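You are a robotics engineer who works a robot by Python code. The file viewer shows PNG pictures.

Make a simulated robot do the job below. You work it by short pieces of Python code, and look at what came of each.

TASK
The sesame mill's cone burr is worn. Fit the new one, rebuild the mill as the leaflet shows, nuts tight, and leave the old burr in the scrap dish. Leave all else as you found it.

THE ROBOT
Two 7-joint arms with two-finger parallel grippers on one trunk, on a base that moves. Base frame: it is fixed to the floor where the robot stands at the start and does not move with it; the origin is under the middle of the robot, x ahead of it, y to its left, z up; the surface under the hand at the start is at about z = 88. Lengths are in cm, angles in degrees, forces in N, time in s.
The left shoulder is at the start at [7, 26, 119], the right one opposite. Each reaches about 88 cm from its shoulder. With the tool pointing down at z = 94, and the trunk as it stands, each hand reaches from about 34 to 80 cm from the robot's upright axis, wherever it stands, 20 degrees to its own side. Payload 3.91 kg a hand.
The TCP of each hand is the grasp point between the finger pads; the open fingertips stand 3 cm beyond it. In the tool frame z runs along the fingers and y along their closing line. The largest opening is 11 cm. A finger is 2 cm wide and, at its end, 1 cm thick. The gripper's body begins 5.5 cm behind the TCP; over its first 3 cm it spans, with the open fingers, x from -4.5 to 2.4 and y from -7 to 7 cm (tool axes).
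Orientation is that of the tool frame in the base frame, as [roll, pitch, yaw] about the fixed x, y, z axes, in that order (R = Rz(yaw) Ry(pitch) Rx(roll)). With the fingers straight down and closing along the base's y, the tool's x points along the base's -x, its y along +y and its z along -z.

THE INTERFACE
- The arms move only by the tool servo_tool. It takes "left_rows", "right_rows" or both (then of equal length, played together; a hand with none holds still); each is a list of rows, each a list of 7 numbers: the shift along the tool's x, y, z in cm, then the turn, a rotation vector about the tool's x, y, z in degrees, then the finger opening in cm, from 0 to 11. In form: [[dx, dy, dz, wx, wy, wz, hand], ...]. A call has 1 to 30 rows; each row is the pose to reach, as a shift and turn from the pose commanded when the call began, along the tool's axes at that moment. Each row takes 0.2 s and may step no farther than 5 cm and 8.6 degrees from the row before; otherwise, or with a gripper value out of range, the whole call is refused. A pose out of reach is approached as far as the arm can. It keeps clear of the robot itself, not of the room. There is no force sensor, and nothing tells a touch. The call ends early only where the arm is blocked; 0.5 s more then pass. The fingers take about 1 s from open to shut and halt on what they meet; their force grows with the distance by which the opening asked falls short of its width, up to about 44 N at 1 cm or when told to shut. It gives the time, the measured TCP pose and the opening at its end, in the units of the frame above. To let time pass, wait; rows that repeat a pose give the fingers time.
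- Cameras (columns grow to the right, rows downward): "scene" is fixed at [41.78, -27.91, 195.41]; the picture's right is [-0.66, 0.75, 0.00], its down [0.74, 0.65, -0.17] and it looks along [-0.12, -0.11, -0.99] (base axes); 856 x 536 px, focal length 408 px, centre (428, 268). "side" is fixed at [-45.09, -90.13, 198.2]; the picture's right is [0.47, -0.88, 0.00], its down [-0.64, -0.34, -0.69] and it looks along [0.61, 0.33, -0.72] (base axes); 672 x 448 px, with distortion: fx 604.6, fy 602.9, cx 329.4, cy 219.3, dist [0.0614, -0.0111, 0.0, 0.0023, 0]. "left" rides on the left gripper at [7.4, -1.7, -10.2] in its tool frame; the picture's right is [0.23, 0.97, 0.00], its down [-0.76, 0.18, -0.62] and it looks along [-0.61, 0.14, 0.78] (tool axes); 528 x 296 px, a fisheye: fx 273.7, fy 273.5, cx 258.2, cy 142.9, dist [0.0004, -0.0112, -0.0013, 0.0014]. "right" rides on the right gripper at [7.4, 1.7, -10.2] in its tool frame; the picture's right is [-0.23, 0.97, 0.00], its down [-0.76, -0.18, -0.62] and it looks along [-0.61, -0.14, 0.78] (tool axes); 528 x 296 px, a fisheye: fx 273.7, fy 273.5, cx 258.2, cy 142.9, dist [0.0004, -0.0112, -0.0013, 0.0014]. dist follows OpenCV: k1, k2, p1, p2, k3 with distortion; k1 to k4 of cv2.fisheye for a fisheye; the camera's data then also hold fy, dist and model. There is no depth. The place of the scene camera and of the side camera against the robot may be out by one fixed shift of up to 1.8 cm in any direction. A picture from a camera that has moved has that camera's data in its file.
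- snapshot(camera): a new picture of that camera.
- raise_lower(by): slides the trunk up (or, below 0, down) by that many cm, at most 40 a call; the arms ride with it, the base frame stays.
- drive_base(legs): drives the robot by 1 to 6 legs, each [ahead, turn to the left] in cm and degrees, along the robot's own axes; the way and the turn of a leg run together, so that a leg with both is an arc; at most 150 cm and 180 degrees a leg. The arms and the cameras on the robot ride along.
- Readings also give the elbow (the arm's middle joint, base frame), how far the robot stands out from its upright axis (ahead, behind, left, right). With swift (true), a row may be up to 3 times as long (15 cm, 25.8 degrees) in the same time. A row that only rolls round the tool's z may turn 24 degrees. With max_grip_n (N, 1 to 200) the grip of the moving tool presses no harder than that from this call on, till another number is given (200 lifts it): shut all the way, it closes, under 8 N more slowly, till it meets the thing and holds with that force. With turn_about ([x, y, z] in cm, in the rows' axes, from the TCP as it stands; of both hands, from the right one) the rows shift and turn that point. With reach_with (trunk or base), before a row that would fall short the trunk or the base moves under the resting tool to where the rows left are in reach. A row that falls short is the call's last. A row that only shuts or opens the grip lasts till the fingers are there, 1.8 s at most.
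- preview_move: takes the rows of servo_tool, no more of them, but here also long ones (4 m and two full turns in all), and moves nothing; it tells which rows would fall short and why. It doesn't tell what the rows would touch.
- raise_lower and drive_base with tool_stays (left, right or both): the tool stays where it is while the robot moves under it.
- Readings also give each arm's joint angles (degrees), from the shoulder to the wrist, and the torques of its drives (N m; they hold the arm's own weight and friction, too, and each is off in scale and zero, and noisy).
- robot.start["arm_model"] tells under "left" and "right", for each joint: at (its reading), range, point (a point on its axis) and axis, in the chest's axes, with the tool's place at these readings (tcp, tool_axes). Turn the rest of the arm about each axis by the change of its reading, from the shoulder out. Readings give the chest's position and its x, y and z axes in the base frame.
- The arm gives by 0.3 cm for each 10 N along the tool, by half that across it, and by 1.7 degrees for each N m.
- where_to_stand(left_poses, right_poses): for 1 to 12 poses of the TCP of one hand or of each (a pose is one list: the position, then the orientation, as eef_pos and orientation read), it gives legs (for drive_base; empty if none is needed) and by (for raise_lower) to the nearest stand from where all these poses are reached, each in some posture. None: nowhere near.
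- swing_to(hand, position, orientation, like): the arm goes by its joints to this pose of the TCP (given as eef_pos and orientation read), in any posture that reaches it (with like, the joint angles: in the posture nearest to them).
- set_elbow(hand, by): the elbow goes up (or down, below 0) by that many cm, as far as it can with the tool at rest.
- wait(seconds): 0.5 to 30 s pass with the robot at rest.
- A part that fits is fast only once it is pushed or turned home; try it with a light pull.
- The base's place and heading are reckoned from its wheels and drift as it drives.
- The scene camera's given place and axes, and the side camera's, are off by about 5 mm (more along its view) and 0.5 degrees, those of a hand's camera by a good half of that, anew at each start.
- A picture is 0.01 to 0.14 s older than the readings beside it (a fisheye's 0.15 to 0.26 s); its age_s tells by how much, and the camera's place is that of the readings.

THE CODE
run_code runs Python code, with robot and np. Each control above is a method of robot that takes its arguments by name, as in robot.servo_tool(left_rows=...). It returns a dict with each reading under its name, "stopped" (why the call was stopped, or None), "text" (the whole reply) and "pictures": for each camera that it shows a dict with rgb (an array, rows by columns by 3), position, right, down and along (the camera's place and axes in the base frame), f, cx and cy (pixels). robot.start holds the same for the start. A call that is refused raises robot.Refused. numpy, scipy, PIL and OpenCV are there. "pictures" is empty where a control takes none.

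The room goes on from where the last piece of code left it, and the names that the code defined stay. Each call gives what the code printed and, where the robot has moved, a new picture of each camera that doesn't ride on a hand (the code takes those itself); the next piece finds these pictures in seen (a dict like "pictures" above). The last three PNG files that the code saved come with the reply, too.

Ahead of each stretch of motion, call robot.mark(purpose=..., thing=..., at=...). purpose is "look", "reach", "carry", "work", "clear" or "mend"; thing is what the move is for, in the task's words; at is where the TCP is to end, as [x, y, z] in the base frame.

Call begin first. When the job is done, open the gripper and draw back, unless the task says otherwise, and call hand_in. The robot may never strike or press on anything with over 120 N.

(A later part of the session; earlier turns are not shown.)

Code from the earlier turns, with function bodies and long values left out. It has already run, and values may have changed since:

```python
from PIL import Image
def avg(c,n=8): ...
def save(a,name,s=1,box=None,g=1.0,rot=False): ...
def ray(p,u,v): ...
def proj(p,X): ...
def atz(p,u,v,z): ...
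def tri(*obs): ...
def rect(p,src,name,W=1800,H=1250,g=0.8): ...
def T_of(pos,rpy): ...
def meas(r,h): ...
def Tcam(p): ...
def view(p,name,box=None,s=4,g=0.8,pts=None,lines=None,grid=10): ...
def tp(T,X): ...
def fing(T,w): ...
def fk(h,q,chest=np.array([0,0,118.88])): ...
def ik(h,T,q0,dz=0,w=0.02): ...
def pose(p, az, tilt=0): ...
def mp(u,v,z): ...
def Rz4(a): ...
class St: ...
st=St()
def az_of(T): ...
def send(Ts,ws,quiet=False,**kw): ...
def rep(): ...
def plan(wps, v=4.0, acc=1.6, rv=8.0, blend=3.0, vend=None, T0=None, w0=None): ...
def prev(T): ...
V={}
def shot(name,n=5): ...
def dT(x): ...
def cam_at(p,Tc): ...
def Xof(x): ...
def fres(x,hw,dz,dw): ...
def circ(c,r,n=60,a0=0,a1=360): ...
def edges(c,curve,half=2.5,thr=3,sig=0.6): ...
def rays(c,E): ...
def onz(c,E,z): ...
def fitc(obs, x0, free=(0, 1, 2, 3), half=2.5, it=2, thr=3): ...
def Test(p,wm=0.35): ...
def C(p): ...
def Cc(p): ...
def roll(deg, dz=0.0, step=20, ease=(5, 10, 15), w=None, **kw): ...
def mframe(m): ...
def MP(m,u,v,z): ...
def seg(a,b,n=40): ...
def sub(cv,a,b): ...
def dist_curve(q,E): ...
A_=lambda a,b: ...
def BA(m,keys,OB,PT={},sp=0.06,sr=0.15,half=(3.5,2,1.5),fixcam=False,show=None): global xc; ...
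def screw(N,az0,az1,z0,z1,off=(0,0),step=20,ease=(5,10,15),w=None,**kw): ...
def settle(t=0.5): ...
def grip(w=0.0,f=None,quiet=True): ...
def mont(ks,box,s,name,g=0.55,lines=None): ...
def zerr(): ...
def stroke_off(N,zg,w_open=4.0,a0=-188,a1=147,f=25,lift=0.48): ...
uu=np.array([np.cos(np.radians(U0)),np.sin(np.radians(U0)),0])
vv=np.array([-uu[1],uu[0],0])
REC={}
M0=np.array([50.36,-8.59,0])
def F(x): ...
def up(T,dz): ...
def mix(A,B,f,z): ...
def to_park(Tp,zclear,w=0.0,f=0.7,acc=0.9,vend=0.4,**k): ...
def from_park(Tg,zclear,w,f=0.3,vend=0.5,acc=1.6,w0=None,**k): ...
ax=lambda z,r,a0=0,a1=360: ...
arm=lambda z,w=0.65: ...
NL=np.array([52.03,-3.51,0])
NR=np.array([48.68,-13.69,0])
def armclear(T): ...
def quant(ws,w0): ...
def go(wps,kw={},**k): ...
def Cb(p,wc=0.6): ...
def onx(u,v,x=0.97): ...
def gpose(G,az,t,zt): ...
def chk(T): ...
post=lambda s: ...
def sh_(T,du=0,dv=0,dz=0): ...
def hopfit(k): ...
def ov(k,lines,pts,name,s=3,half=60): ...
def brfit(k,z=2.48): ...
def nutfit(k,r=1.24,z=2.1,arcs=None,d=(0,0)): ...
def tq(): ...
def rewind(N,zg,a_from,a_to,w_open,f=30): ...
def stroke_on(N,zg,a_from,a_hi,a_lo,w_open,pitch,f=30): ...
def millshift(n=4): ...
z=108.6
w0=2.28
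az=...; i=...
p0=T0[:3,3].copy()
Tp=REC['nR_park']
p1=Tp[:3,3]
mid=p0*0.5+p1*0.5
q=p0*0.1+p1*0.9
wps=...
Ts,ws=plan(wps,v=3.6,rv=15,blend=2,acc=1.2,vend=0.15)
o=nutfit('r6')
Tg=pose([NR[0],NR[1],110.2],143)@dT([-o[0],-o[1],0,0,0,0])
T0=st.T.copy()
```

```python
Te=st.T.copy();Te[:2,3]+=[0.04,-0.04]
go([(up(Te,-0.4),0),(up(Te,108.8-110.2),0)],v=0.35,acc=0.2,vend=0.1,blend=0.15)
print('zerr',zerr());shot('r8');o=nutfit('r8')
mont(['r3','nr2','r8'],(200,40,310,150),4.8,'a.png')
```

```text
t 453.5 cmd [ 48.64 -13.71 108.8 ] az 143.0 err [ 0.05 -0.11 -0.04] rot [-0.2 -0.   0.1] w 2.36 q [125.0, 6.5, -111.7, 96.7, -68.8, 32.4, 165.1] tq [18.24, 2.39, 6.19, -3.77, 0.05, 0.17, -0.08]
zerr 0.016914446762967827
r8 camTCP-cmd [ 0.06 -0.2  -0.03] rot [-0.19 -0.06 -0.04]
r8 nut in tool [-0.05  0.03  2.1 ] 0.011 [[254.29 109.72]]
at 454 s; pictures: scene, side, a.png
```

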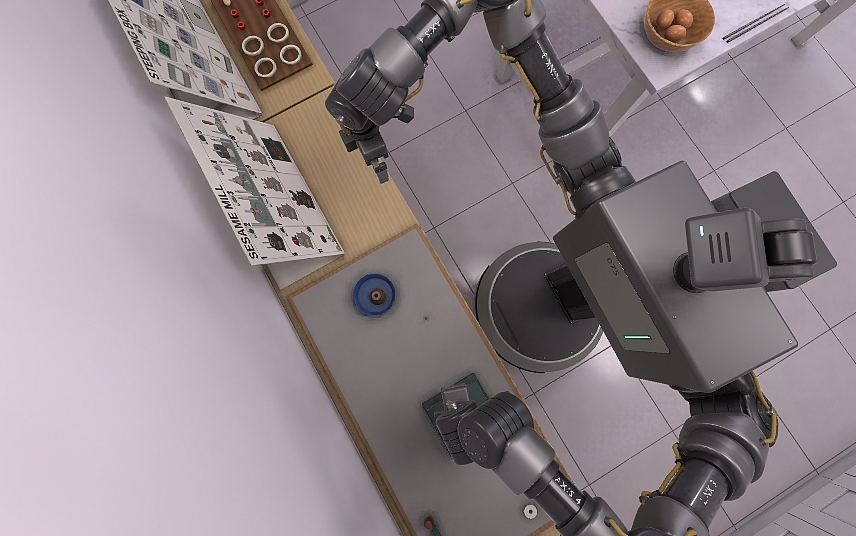

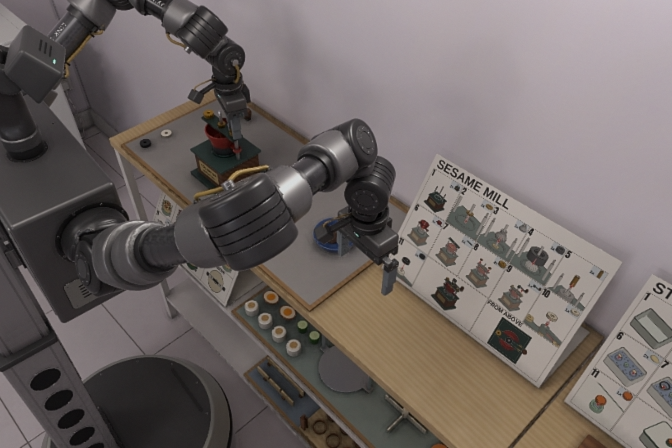

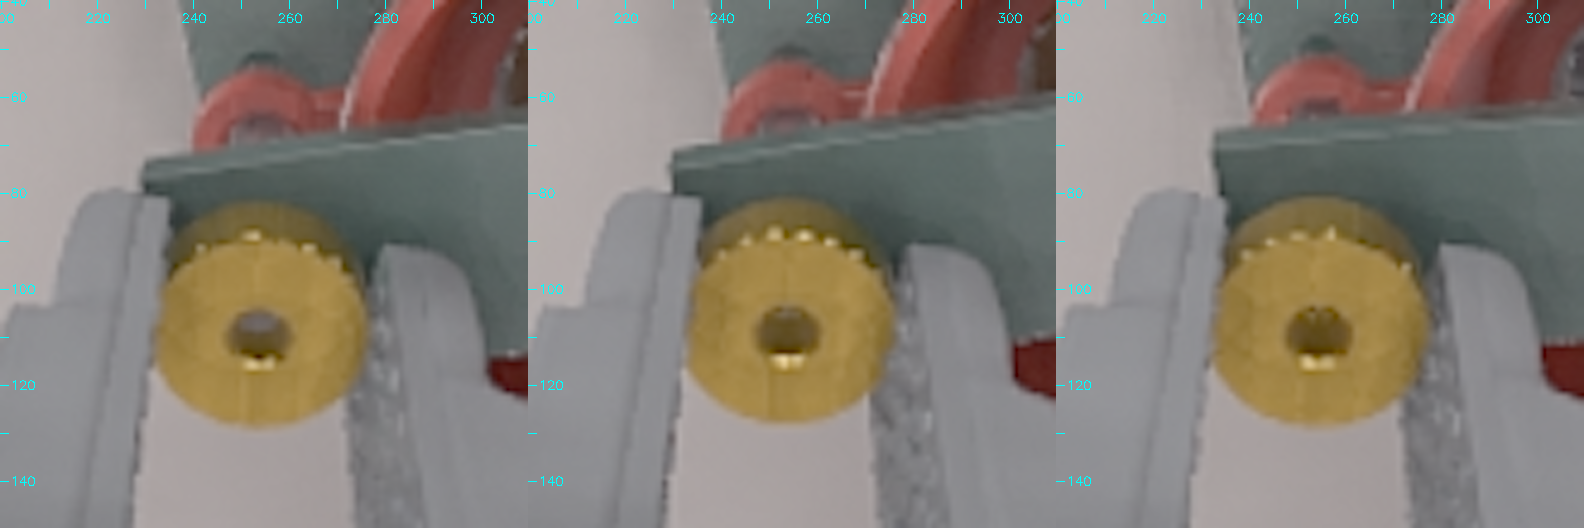

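```python
robot.mark(purpose='work',thing='brass nut (right)',at=[NR[0],NR[1],108.6])
NR2=[48.68,-13.71]
send([pose([NR2[0],NR2[1],108.72],141)@dT([0.03,-0.02,0,0,0,0])],[0],quiet=True)
print('zerr',zerr())
screw(NR2,141,-191,108.72,108.66,off=(-0.03,0.02),step=22,ease=(7,14))
print('zerr',zerr());shot('r9');nutfit('r9')
send([up(st.T,0.35)]*2,[0,0])
print('zerr',zerr())
mont(['r2','r9'],(200,40,310,150),6,'a.png')
```

```text
zerr 0.13289528525287153
t 458.1 cmd [ 48.65 -13.72 108.66] az 169.0 err [ 0.01 -0.06 -0.25] rot [-0.  -0.5 -0. ] w 2.35 q [136.9, 0.2, -132.7, 100.5, -41.0, 39.0, -159.1] tq [16.45, 2.53, 3.96, -4.2, 0.36, 0.73, -0.2]
zerr -0.03570153391430608
r9 camTCP-cmd [ 0.07 -0.08  0.08] rot [-0.04 -0.59  0.  ]
r9 nut in tool [-0.09  0.03  2.1 ] 0.007 [[254.01 110.33]]
t 458.7 cmd [ 48.65 -13.72 109.01] az 169.0 err [ 0.01 -0.06 -0.6 ] rot [ 0.  -0.2  0.1] w 2.35 q [137.0, 0.3, -132.7, 100.5, -41.0, 39.1, -159.1] tq [20.26, 5.22, 4.57, -6.47, -0.11, 0.56, -0.1]
zerr -0.38499757536600043
at 459 s; pictures: scene, side, a.png
```

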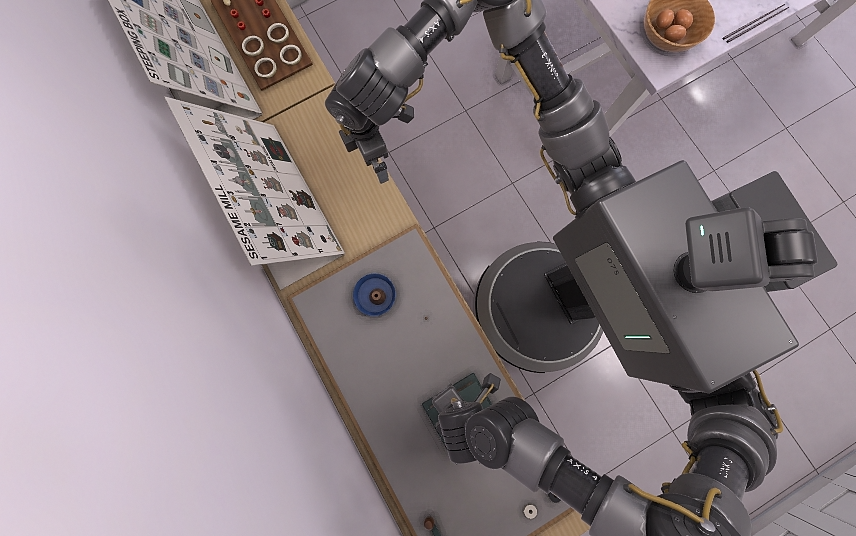

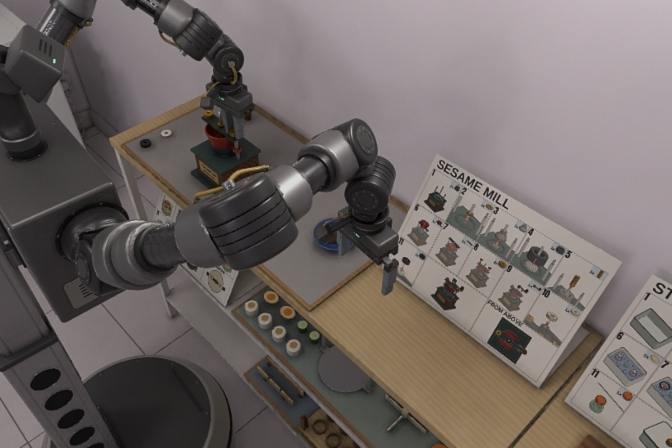

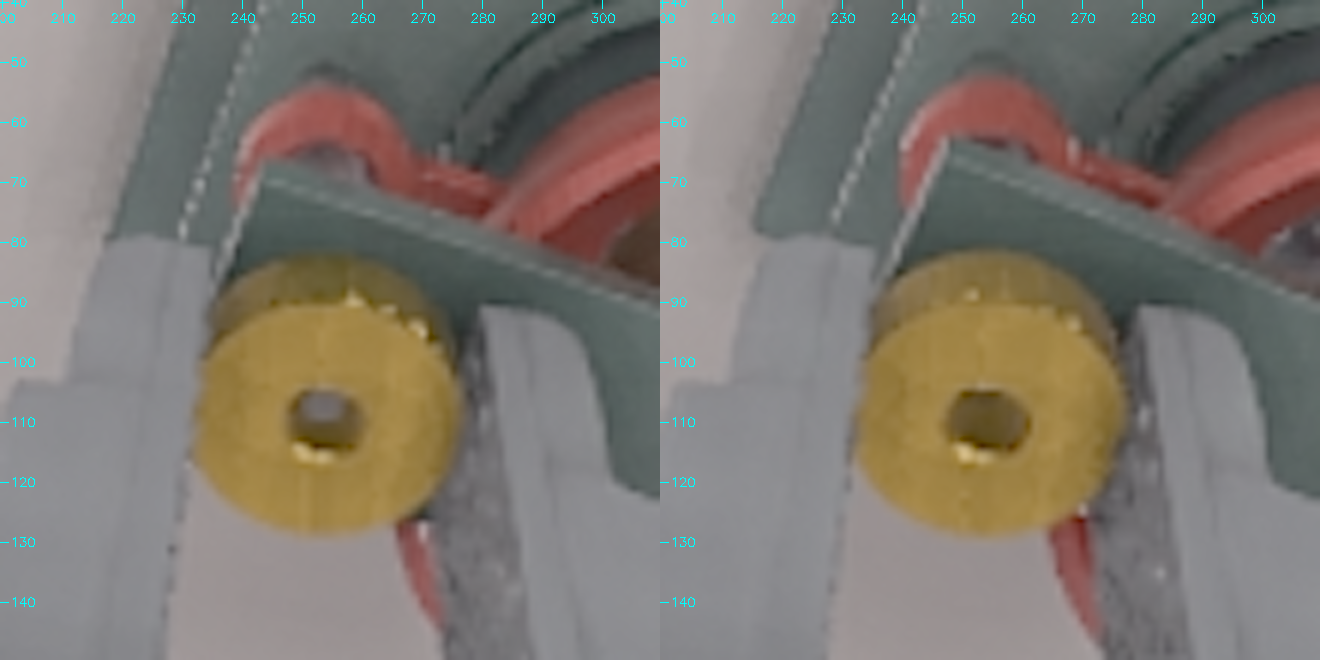

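```python
def uv(P): d=np.array(P[:2])-np.array(M0[:2]);return np.array([d@uu[:2],d@vv[:2]]).round(2)
def bredge(k,pts):
    c=Cc(V[k]);return [uv(atz(c,u,v,105.35)) for u,v in pts]
ims=[]
for k in ['r2','nr3','r7','r9']:
    c=Cc(V[k])
    R_=[np.array([mp(-1.6,-6.75,105.35),mp(1.6,-6.75,105.35),mp(1.6,6.75,105.35),mp(-1.6,6.75,105.35),mp(-1.6,-6.75,105.35)])]
    R_=[np.vstack([seg(a,b,20) for a,b in zip(R_[0][:-1],R_[0][1:])]),circ(mp(0,0,106.1),0.9),circ(mp(0,0,109.86),0.3),circ(mp(0,-5.33,101.2),1.0)]
    ims.append(view(c,None,(210,35,400,175),4.2,g=0.6,lines=R_))
Image.fromarray(np.vstack([np.hstack(ims[:2]),np.hstack(ims[2:])])).save('a.png')
```

```text
at 459 s; pictures: a.png
```

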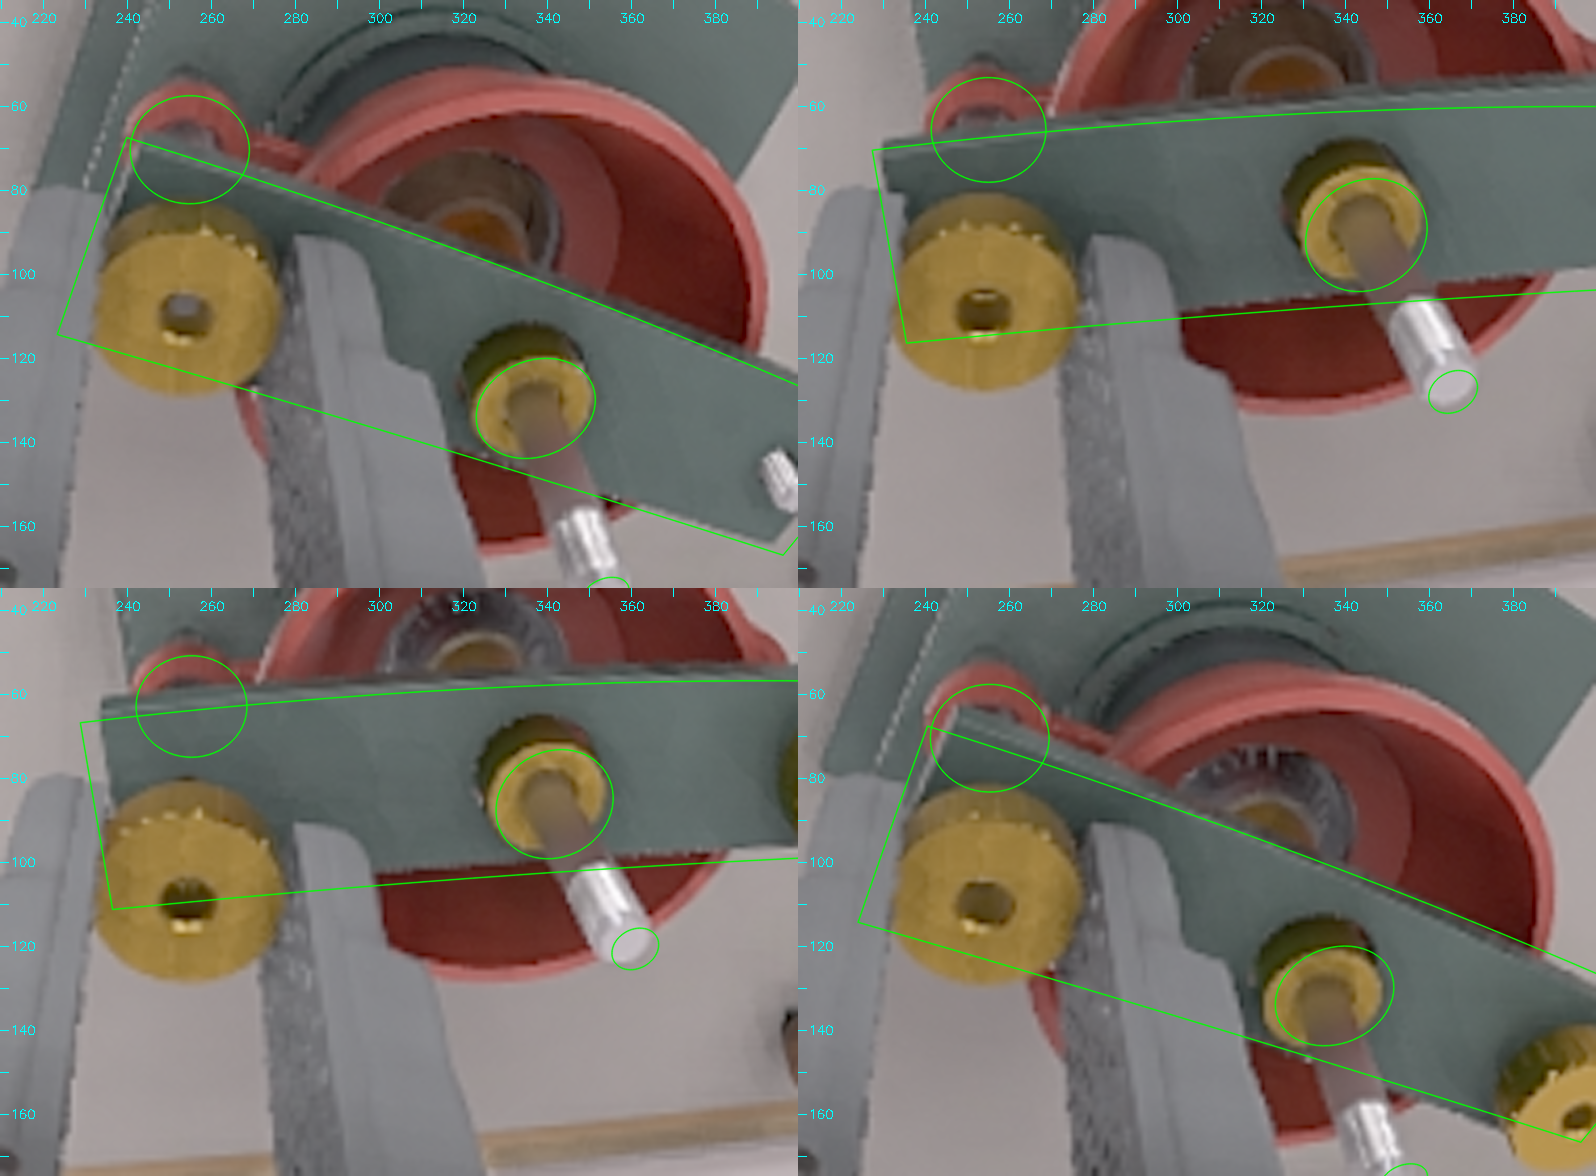

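```python
for i,zg in enumerate([108.85,108.76,108.67]):
    stroke_on(NR2,zg,-191,143,-191,3.5,0.1,f=25);shot('r1%d'%i)
    if abs(tq()[0]+0.15)>0.13 or st.r['stopped']: break
mont(['r2','r10','r11','r12'][:i+2],(228,75,282,132),7.2,'a.png',g=0.8)
```

```text
t 468.8 z 108.76 zerr -0.08 tq,rot (-0.19, 0.0) w 2.29 None
r10 camTCP-cmd [-0.17  0.   -0.03] rot [ 0.05 -0.12 -0.01]
t 479.1 z 108.67 zerr -0.05 tq,rot (-0.19, 0.2) w 2.35 None
r11 camTCP-cmd [-0.12 -0.12 -0.12] rot [-0.1  -0.05  0.1 ]
t 489.5 z 108.58 zerr -0.09 tq,rot (-0.16, 0.4) w 2.39 None
r12 camTCP-cmd [-0.09 -0.17 -0.08] rot [ 0.25 -0.02  0.27]
at 490 s; pictures: scene, side, a.png
```

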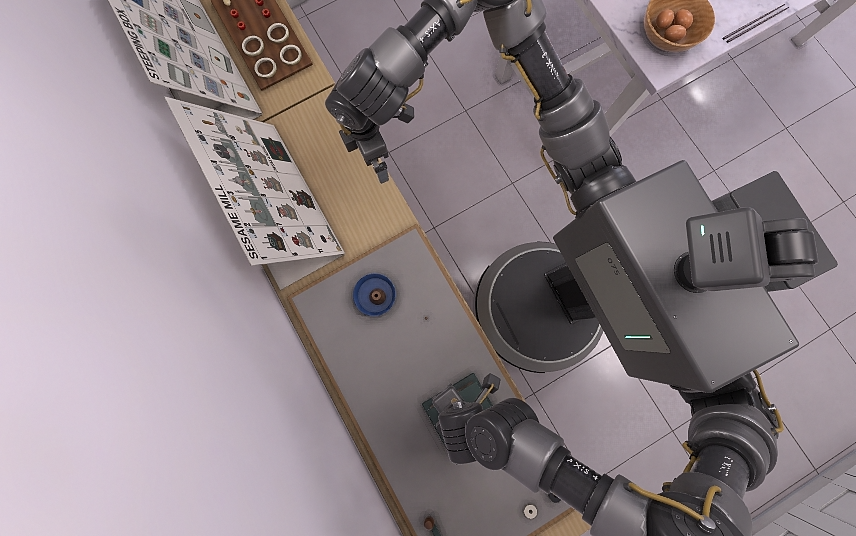

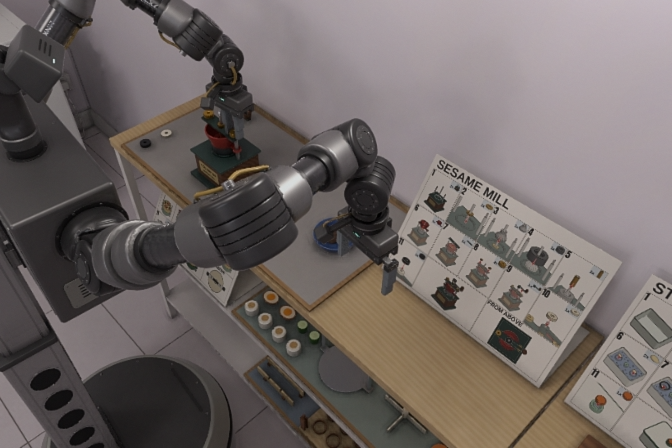

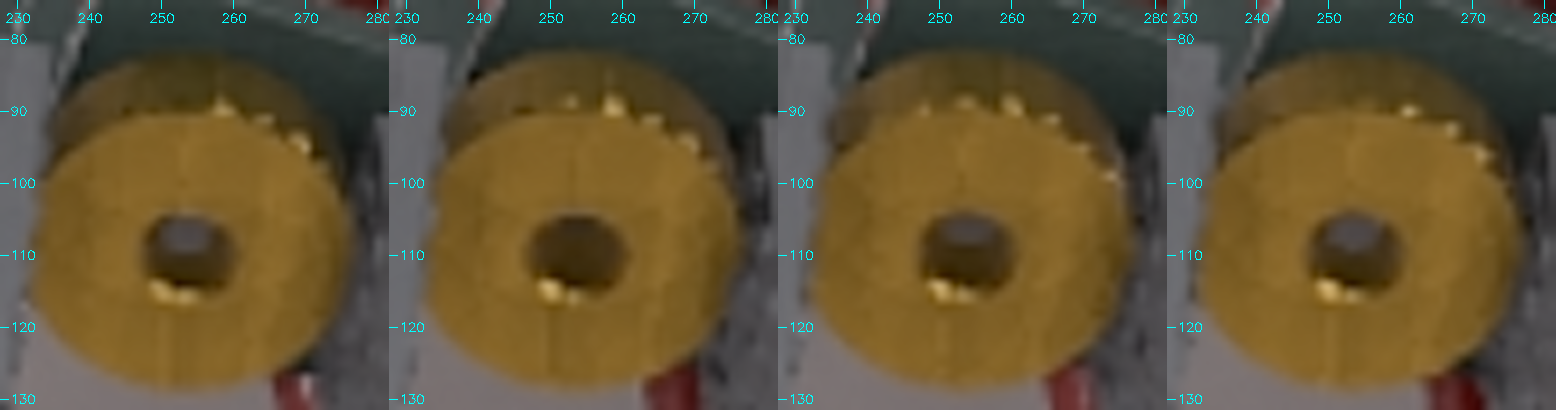

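```python
rewind(NR2,108.56,-191,131,3.5,f=40)
print('grip',tq(),st.r['left_gripper_width'])
az=131;z=108.56;w0=st.r['left_gripper_width']
for d in [150,50,30,25,20,20,20]:
    screw(NR2,az,az-d,z,z-d/3600,step=18 if d>60 else 12,ease=(6,),quiet=True);az-=d;z-=d/3600
    t,r=tq();print(az,'tq',t,'rot',r,'zerr %.2f'%zerr(),st.r['left_gripper_width'],st.r['stopped'])
    if t<-0.505 or st.r['stopped'] or abs(st.r['left_gripper_width']-w0)>0.05: break
shot('r13')
mont(['r12','r13'],(200,40,310,150),7,'a.png')
```

```text
grip (-0.19, 0.0) 2.36
-19 tq -0.41 rot -0.5 zerr -0.10 2.36 None
-69 tq -0.16 rot 0.1 zerr -0.17 2.29 None
r13 camTCP-cmd [-0.12 -0.03 -0.2 ] rot [ 0.17 -0.2  -0.  ]
at 499 s; pictures: scene, side, a.png
```

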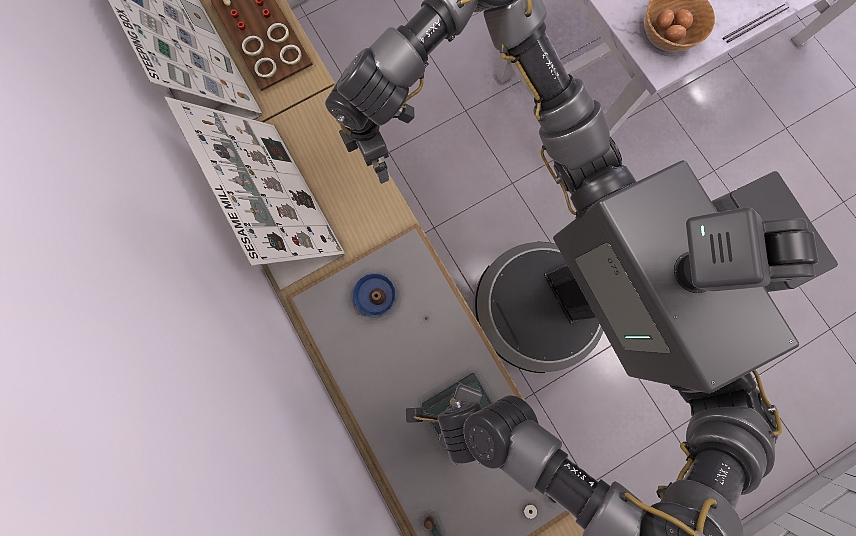

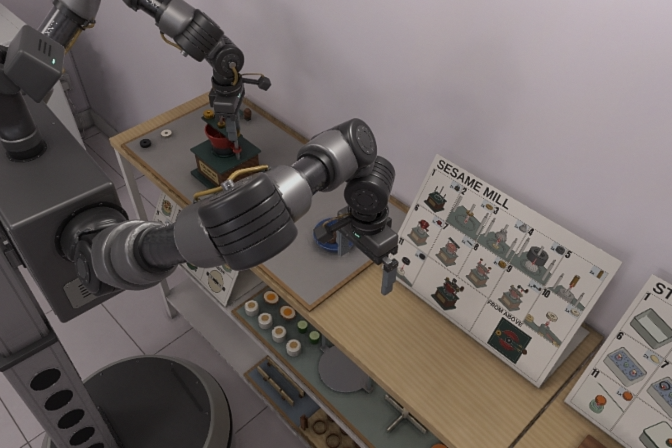

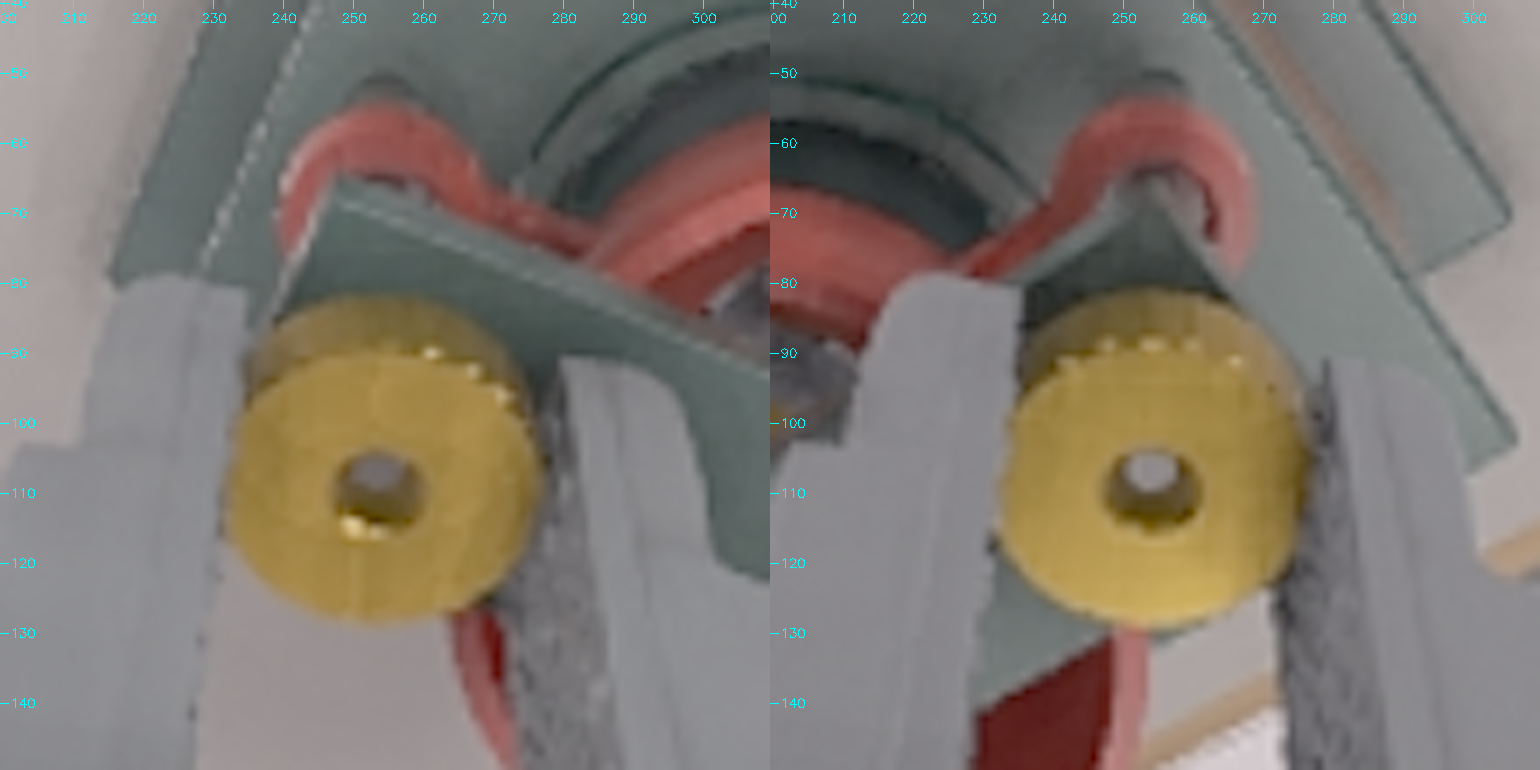

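```python
w0=2.29;z=108.48
for i,d in enumerate([20,16,16,14,14,14]):
    send([pose([NR2[0],NR2[1],z],az-d/2),pose([NR2[0],NR2[1],z],az-d)],[0,0],quiet=True,max_grip_n=40);az-=d
    t,r=tq();print(az,'tq',t,'rot',r,'zerr %.2f'%zerr(),st.r['left_gripper_width'],st.r['stopped'])
    if t<-0.525 or st.r['stopped'] or abs(st.r['left_gripper_width']-w0)>0.035: break
shot('r14')
mont(['r13','r14'],(200,40,310,150),7,'a.png')
```

```text
-89 tq -0.49 rot -0.5 zerr -0.12 2.28 None
-105 tq -0.53 rot -0.5 zerr -0.14 2.28 None
r14 camTCP-cmd [-0.12 -0.11 -0.15] rot [ 0.16 -0.25 -0.47]
at 501 s; pictures: scene, side, a.png
```

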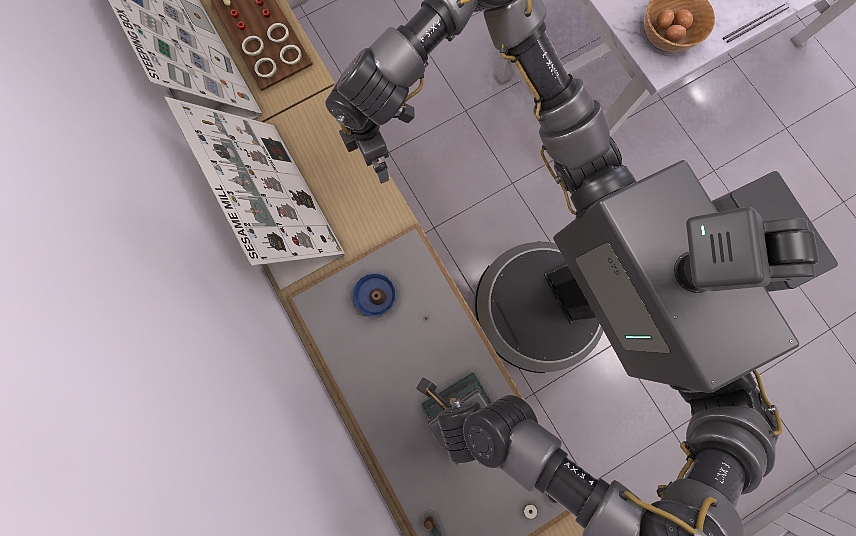

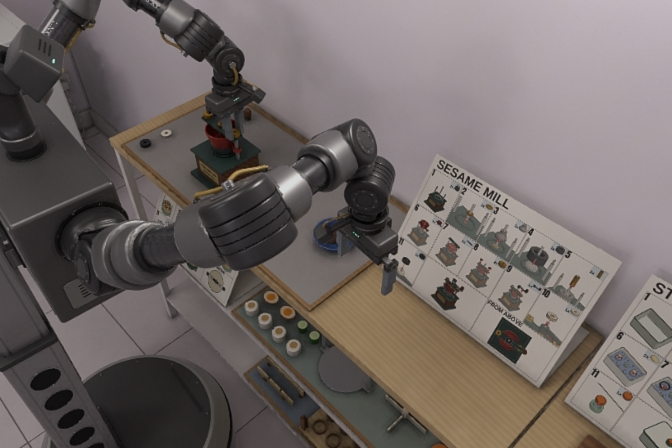

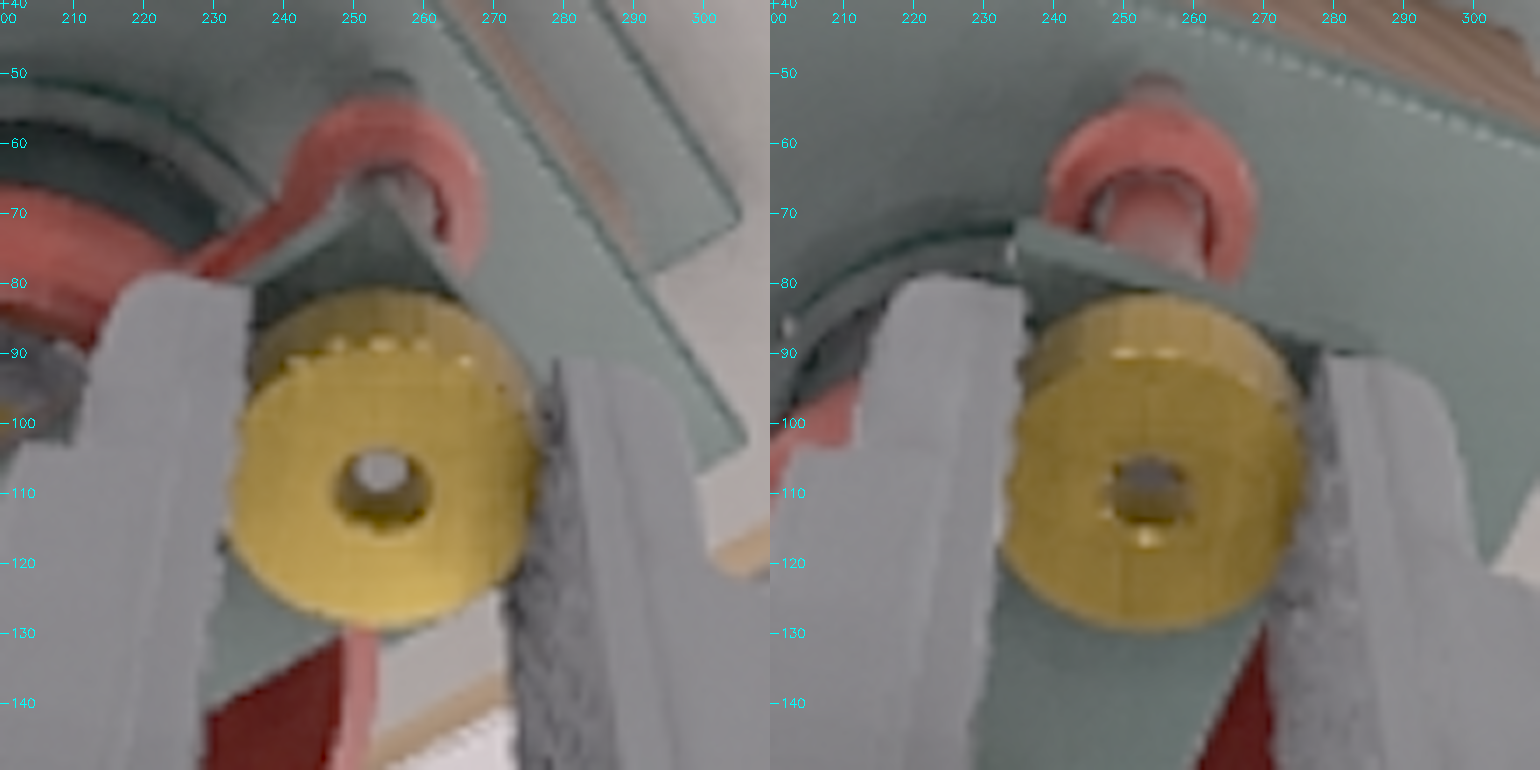

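```python
T0=st.T.copy();p0=T0[:3,3].copy()
robot.mark(purpose='clear',thing='brass nut (right)',at=[float(p0[0]),float(p0[1]),115.5])
grip(3.8)
shot('r15')
Tp=REC['crank_park'];p1=Tp[:3,3]
robot.mark(purpose='reach',thing='crank',at=[float(x) for x in p1])
mid=p0*0.55+p1*0.45;q=p0*0.12+p1*0.88
Ta=Tp@dT([0,0,-6.5,0,0,0])
wps=[(pose([p0[0],p0[1],116],-95),3.8),(pose([mid[0],mid[1],115.5],-20),3.8),(pose([q[0],q[1],108],52),3.8),(Ta,3.8),(Tp,3.8)]
Ts,ws=plan(wps,v=4.0,rv=14,blend=2,acc=1.2,vend=0.15)
print(len(Ts))
send(Ts,ws,swift=True)
shot('k5')
mont(['k2','k3','k4','k5'],(190,50,320,200),3,'a.png')
view(avg('scene',5),'c.png',(405,360,525,480),8,g=0.7);print(millshift())
```

```text
r15 camTCP-cmd [-0.05  0.   -0.15] rot [ 0.09 -0.22  0.12]
32
t 508.8 cmd [75.85  8.36 92.4 ] az 72.0 err [ 0.    0.11 -0.18] rot [-0.22  0.3   0.1 ] w 3.78 q [100.7, 17.7, -131.7, 48.5, -72.4, 24.8, 35.3] tq [25.21, -1.41, 3.54, -4.65, 0.0, -0.17, -0.18]
k5 camTCP-cmd [ 0.03 -0.02 -0.06] rot [-0.09  0.05 -0.02]
(0.94, 0.41, array([-0.26, -0.08], dtype=float32))
at 509 s; pictures: scene, side, a.png, c.png
```

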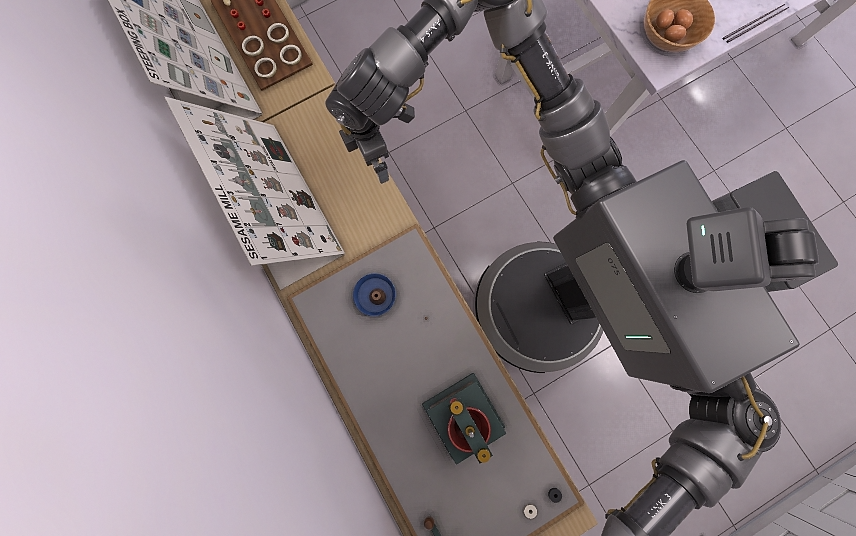

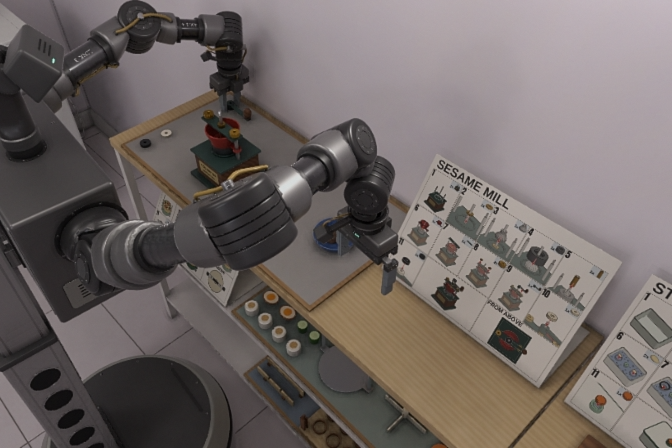

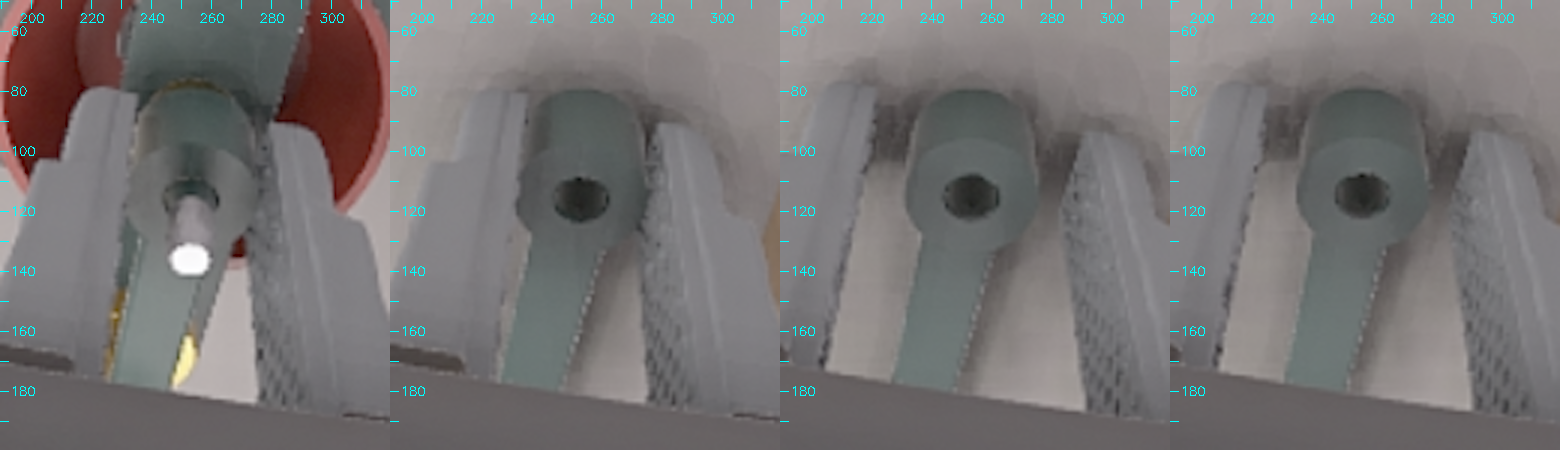

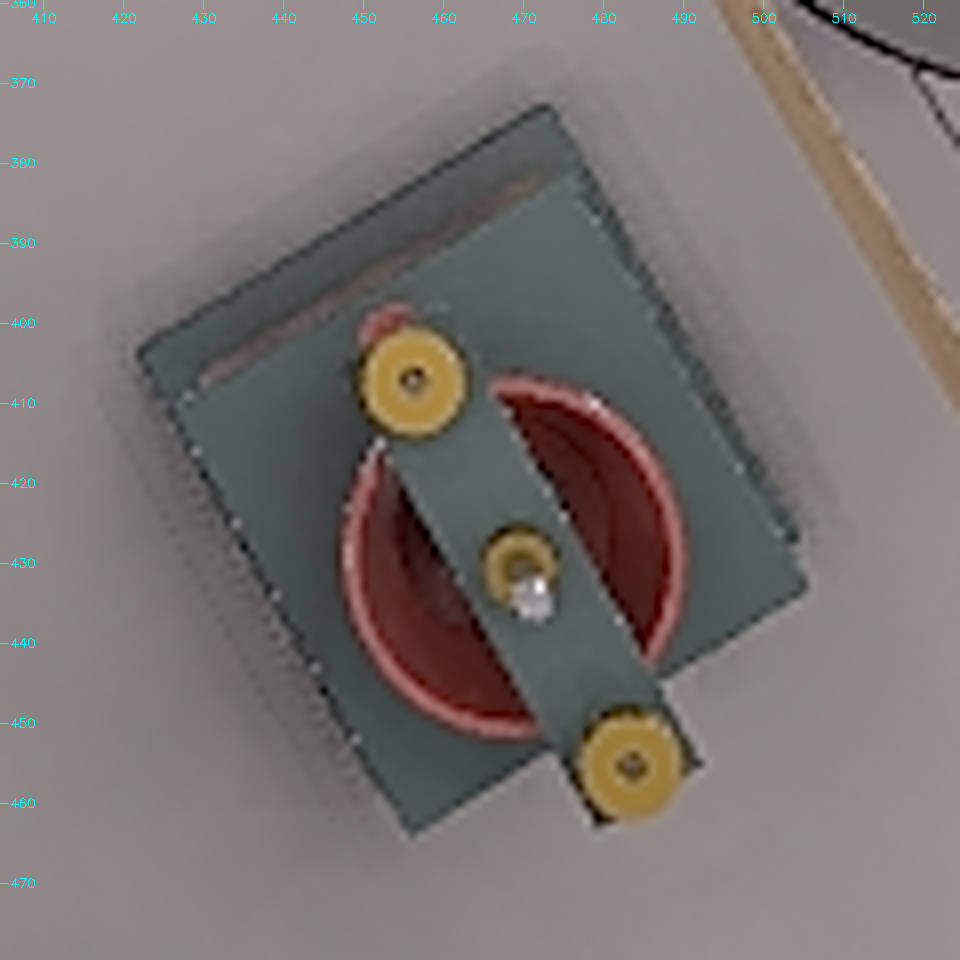

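```python
grip(0,30)
shot('k6')
Tg=REC['crank_on']
robot.mark(purpose='carry',thing='crank',at=[float(x) for x in Tg[:3,3]])
T0=st.T.copy()
go([(up(T0,11),0),(mix(T0,Tg,0.4,116),0),(up(Tg,8),0),(up(Tg,4.4),0)],blend=2,acc=0.9,vend=0.12)
shot('k7')
def hubfit(k):
    c=Cc(V[k]);T=V[k]['Tcmd'];f=lambda x:(np.linalg.inv(T)@np.r_[x[:3],1])[:3];az=az_of(T)
    o=[]
    for z,r,arcs in ((1.5,0.47,[(0,360)]),(1.5,1.2,[(az-70,az+70)]),(3.5,1.2,[(az-50,az+50)])):
        P=(T@np.array([0,0,z,1]))[:3]
        a,n,res=fitc([(c,arcs)],[*P,r],free=(0,1,3) if r<1 else (0,1),half=2.5);o.append(np.r_[f(a)[:2],a[3],res])
    print(k,*o)
for k in ['k2','k7']: hubfit(k)
mont(['k2','k3','k6','k7'],(215,45,295,190),4.9,'a.png')
d=avg('side',8);view(d,'c.png',(185,85,275,175),10,g=0.6);
```

```text
k6 camTCP-cmd [ 0.06 -0.07 -0.04] rot [-0.05  0.04 -0.  ]
t 516.7 cmd [ 50.36  -8.59 113.95] az 72.0 err [ 0.05  0.01 -0.03] rot [-0.2 -0.   0.1] w 2.32 q [133.2, 12.9, -115.5, 99.9, -68.3, 38.8, 89.4] tq [17.84, 1.24, 5.99, -5.47, 0.26, -0.09, -0.15]
k7 camTCP-cmd [-0.1  -0.16 -0.05] rot [-0.13  0.02 -0.04]
k2 [-0.12 -0.01  0.49  0.01] [-0.16 -0.01  1.2   0.01] [-0.06 -0.    1.2   0.01]
k7 [-0.19 -0.    0.47  0.01] [-0.06  0.12  1.2   0.03] [-0.08 -0.1   1.2   0.02]
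at 517 s; pictures: scene, side, a.png, c.png
```

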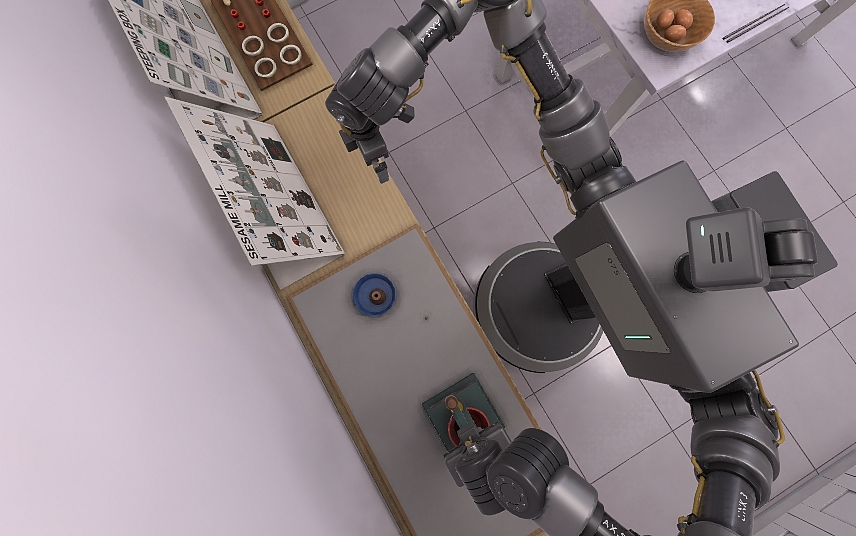

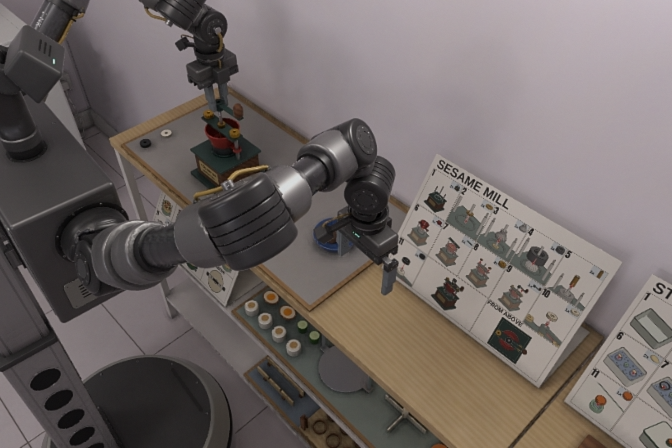

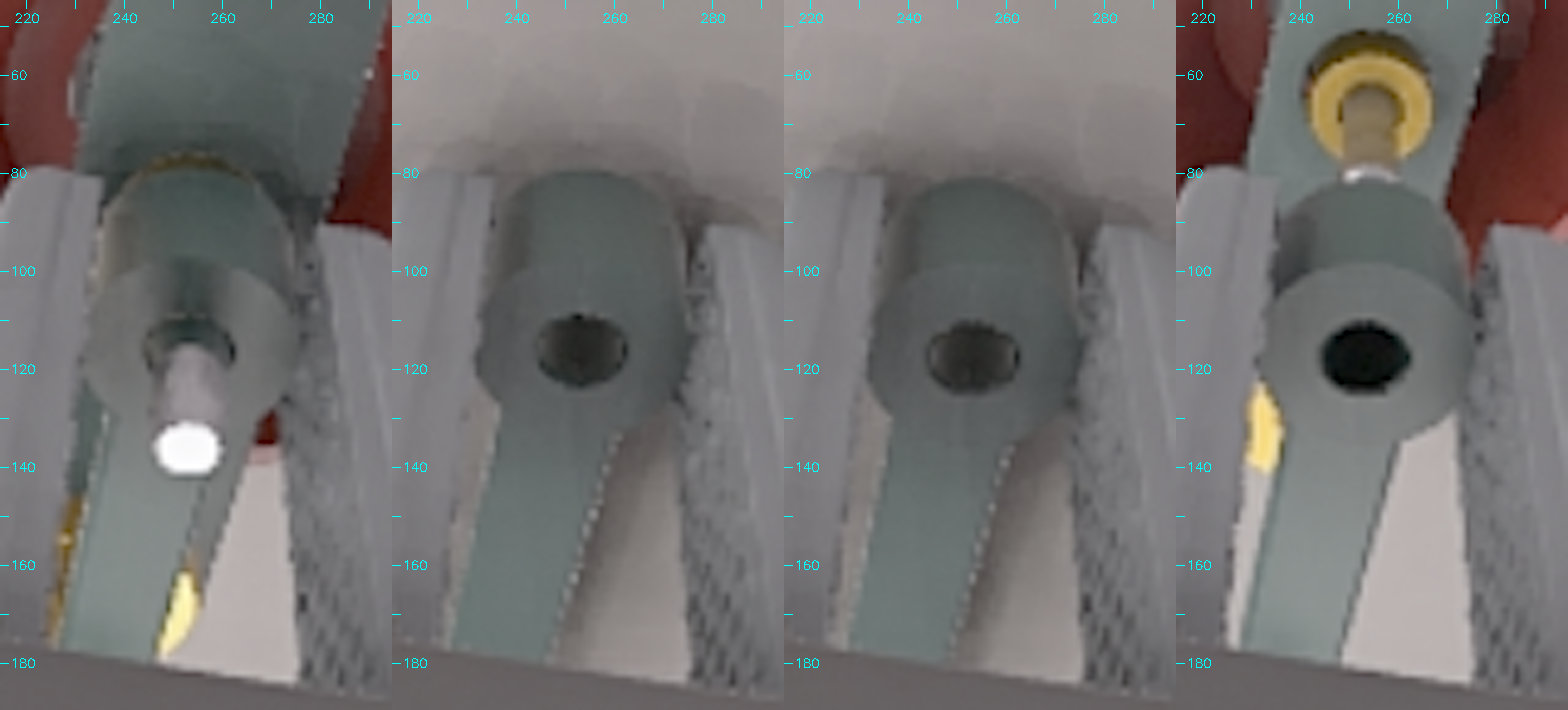

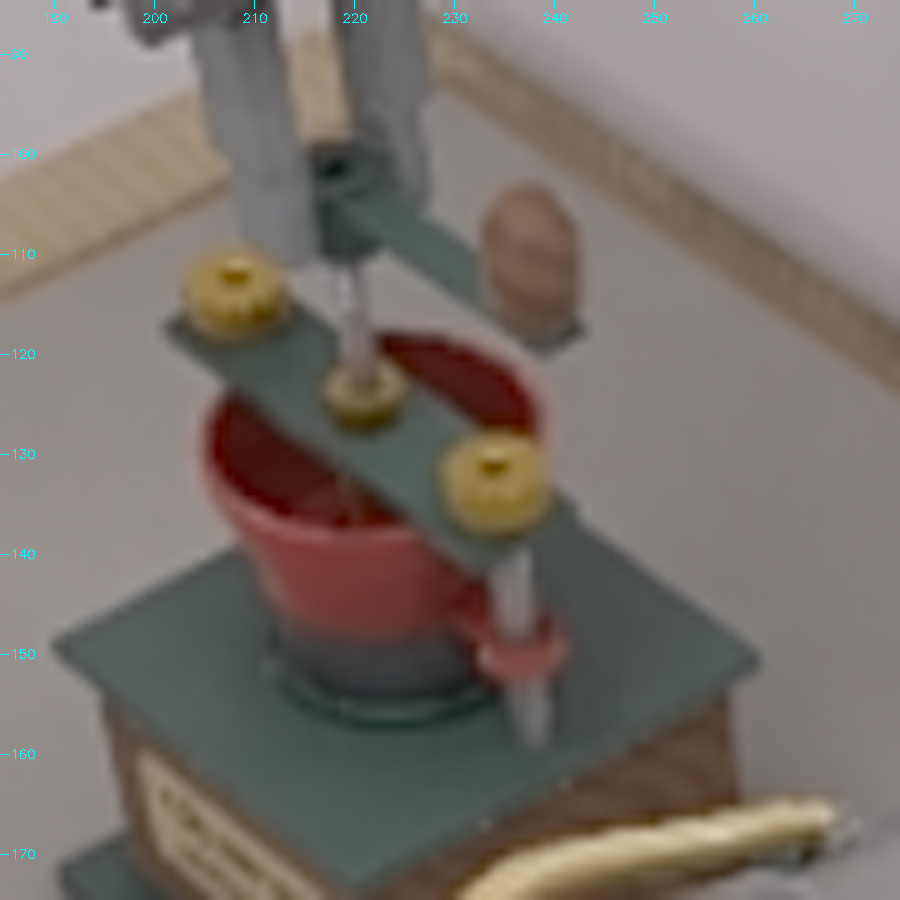

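```python
for k in ['k1','k2','k7']:
    c=Cc(V[k]);T=V[k]['Tcmd'];f=lambda x:(np.linalg.inv(T)@np.r_[x[:3],1])[:3]
    if k!='k7':
        a,n,res=fitc([(c,[(0,360)])],[T[0,3]-0.02,T[1,3]-0.08,109.86,0.3],free=(0,1,3),half=2.5);print(k,'tip',f(a),a[3].round(2),res)
    else:
        a,n,res=fitc([(c,[(72-130,72+130)])],[T[0,3]-0.02,T[1,3]-0.03,106.1,0.9],free=(0,1,3),half=2.5);print(k,'sleeve',f(a),a[3].round(2),res)
    b,n,res2=fitc([(c,[(72+50,72+130),(72+230,72+310)])],[T[0,3]-0.02,T[1,3]-0.08,104.36,4.35],free=(0,1,3),half=2.5)
    print(k,'rim',f(b),b[3].round(2),res2)
for k in ['g7','h8','h9']:
    c=Cc(V[k]);T=V[k]['Tcmd'];f=lambda x:(np.linalg.inv(T)@np.r_[x[:3],1])[:3]
    a,n,res=fitc([(c,[(0,360)])],[T[0,3]-0.02,T[1,3]-0.0,109.86,0.3],free=(0,1,3),half=2.5);print(k,'tip',f(a),a[3].round(2),res)
    if k!='g7':
        a,n,res=fitc([(c,[(72-130,72+130)])],[T[0,3]-0.02,T[1,3]-0.03,106.1,0.9],free=(0,1,3),half=2.5);print(k,'sleeve',f(a),a[3].round(2),res)
mont(['k1','k7'],(215,35,295,140),9,'a.png')
```

```text
k1 tip [0.13 0.   3.94] 0.31 0.012
k1 rim [-0.05  0.02  9.44] 4.35 0.015
k2 tip [-0.03 -0.03 -0.31] 0.3 0.006
k2 rim [-0.19  0.01  5.19] 4.4 0.009
k7 sleeve [ 0.03 -0.    7.85] 0.89 0.008
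k7 rim [-0.13  0.03  9.59] 4.41 0.016
g7 tip [-0.    0.03  0.12] 0.3 0.006
h8 tip [-0.01  0.05  3.04] 0.29 0.007
h8 sleeve [0.06 0.03 6.8 ] 0.87 0.009
h9 tip [ 0.   -0.11 -0.76] 0.31 0.006
h9 sleeve [ 0.07 -0.12  3.  ] 0.88 0.007
at 517 s; pictures: a.png
```

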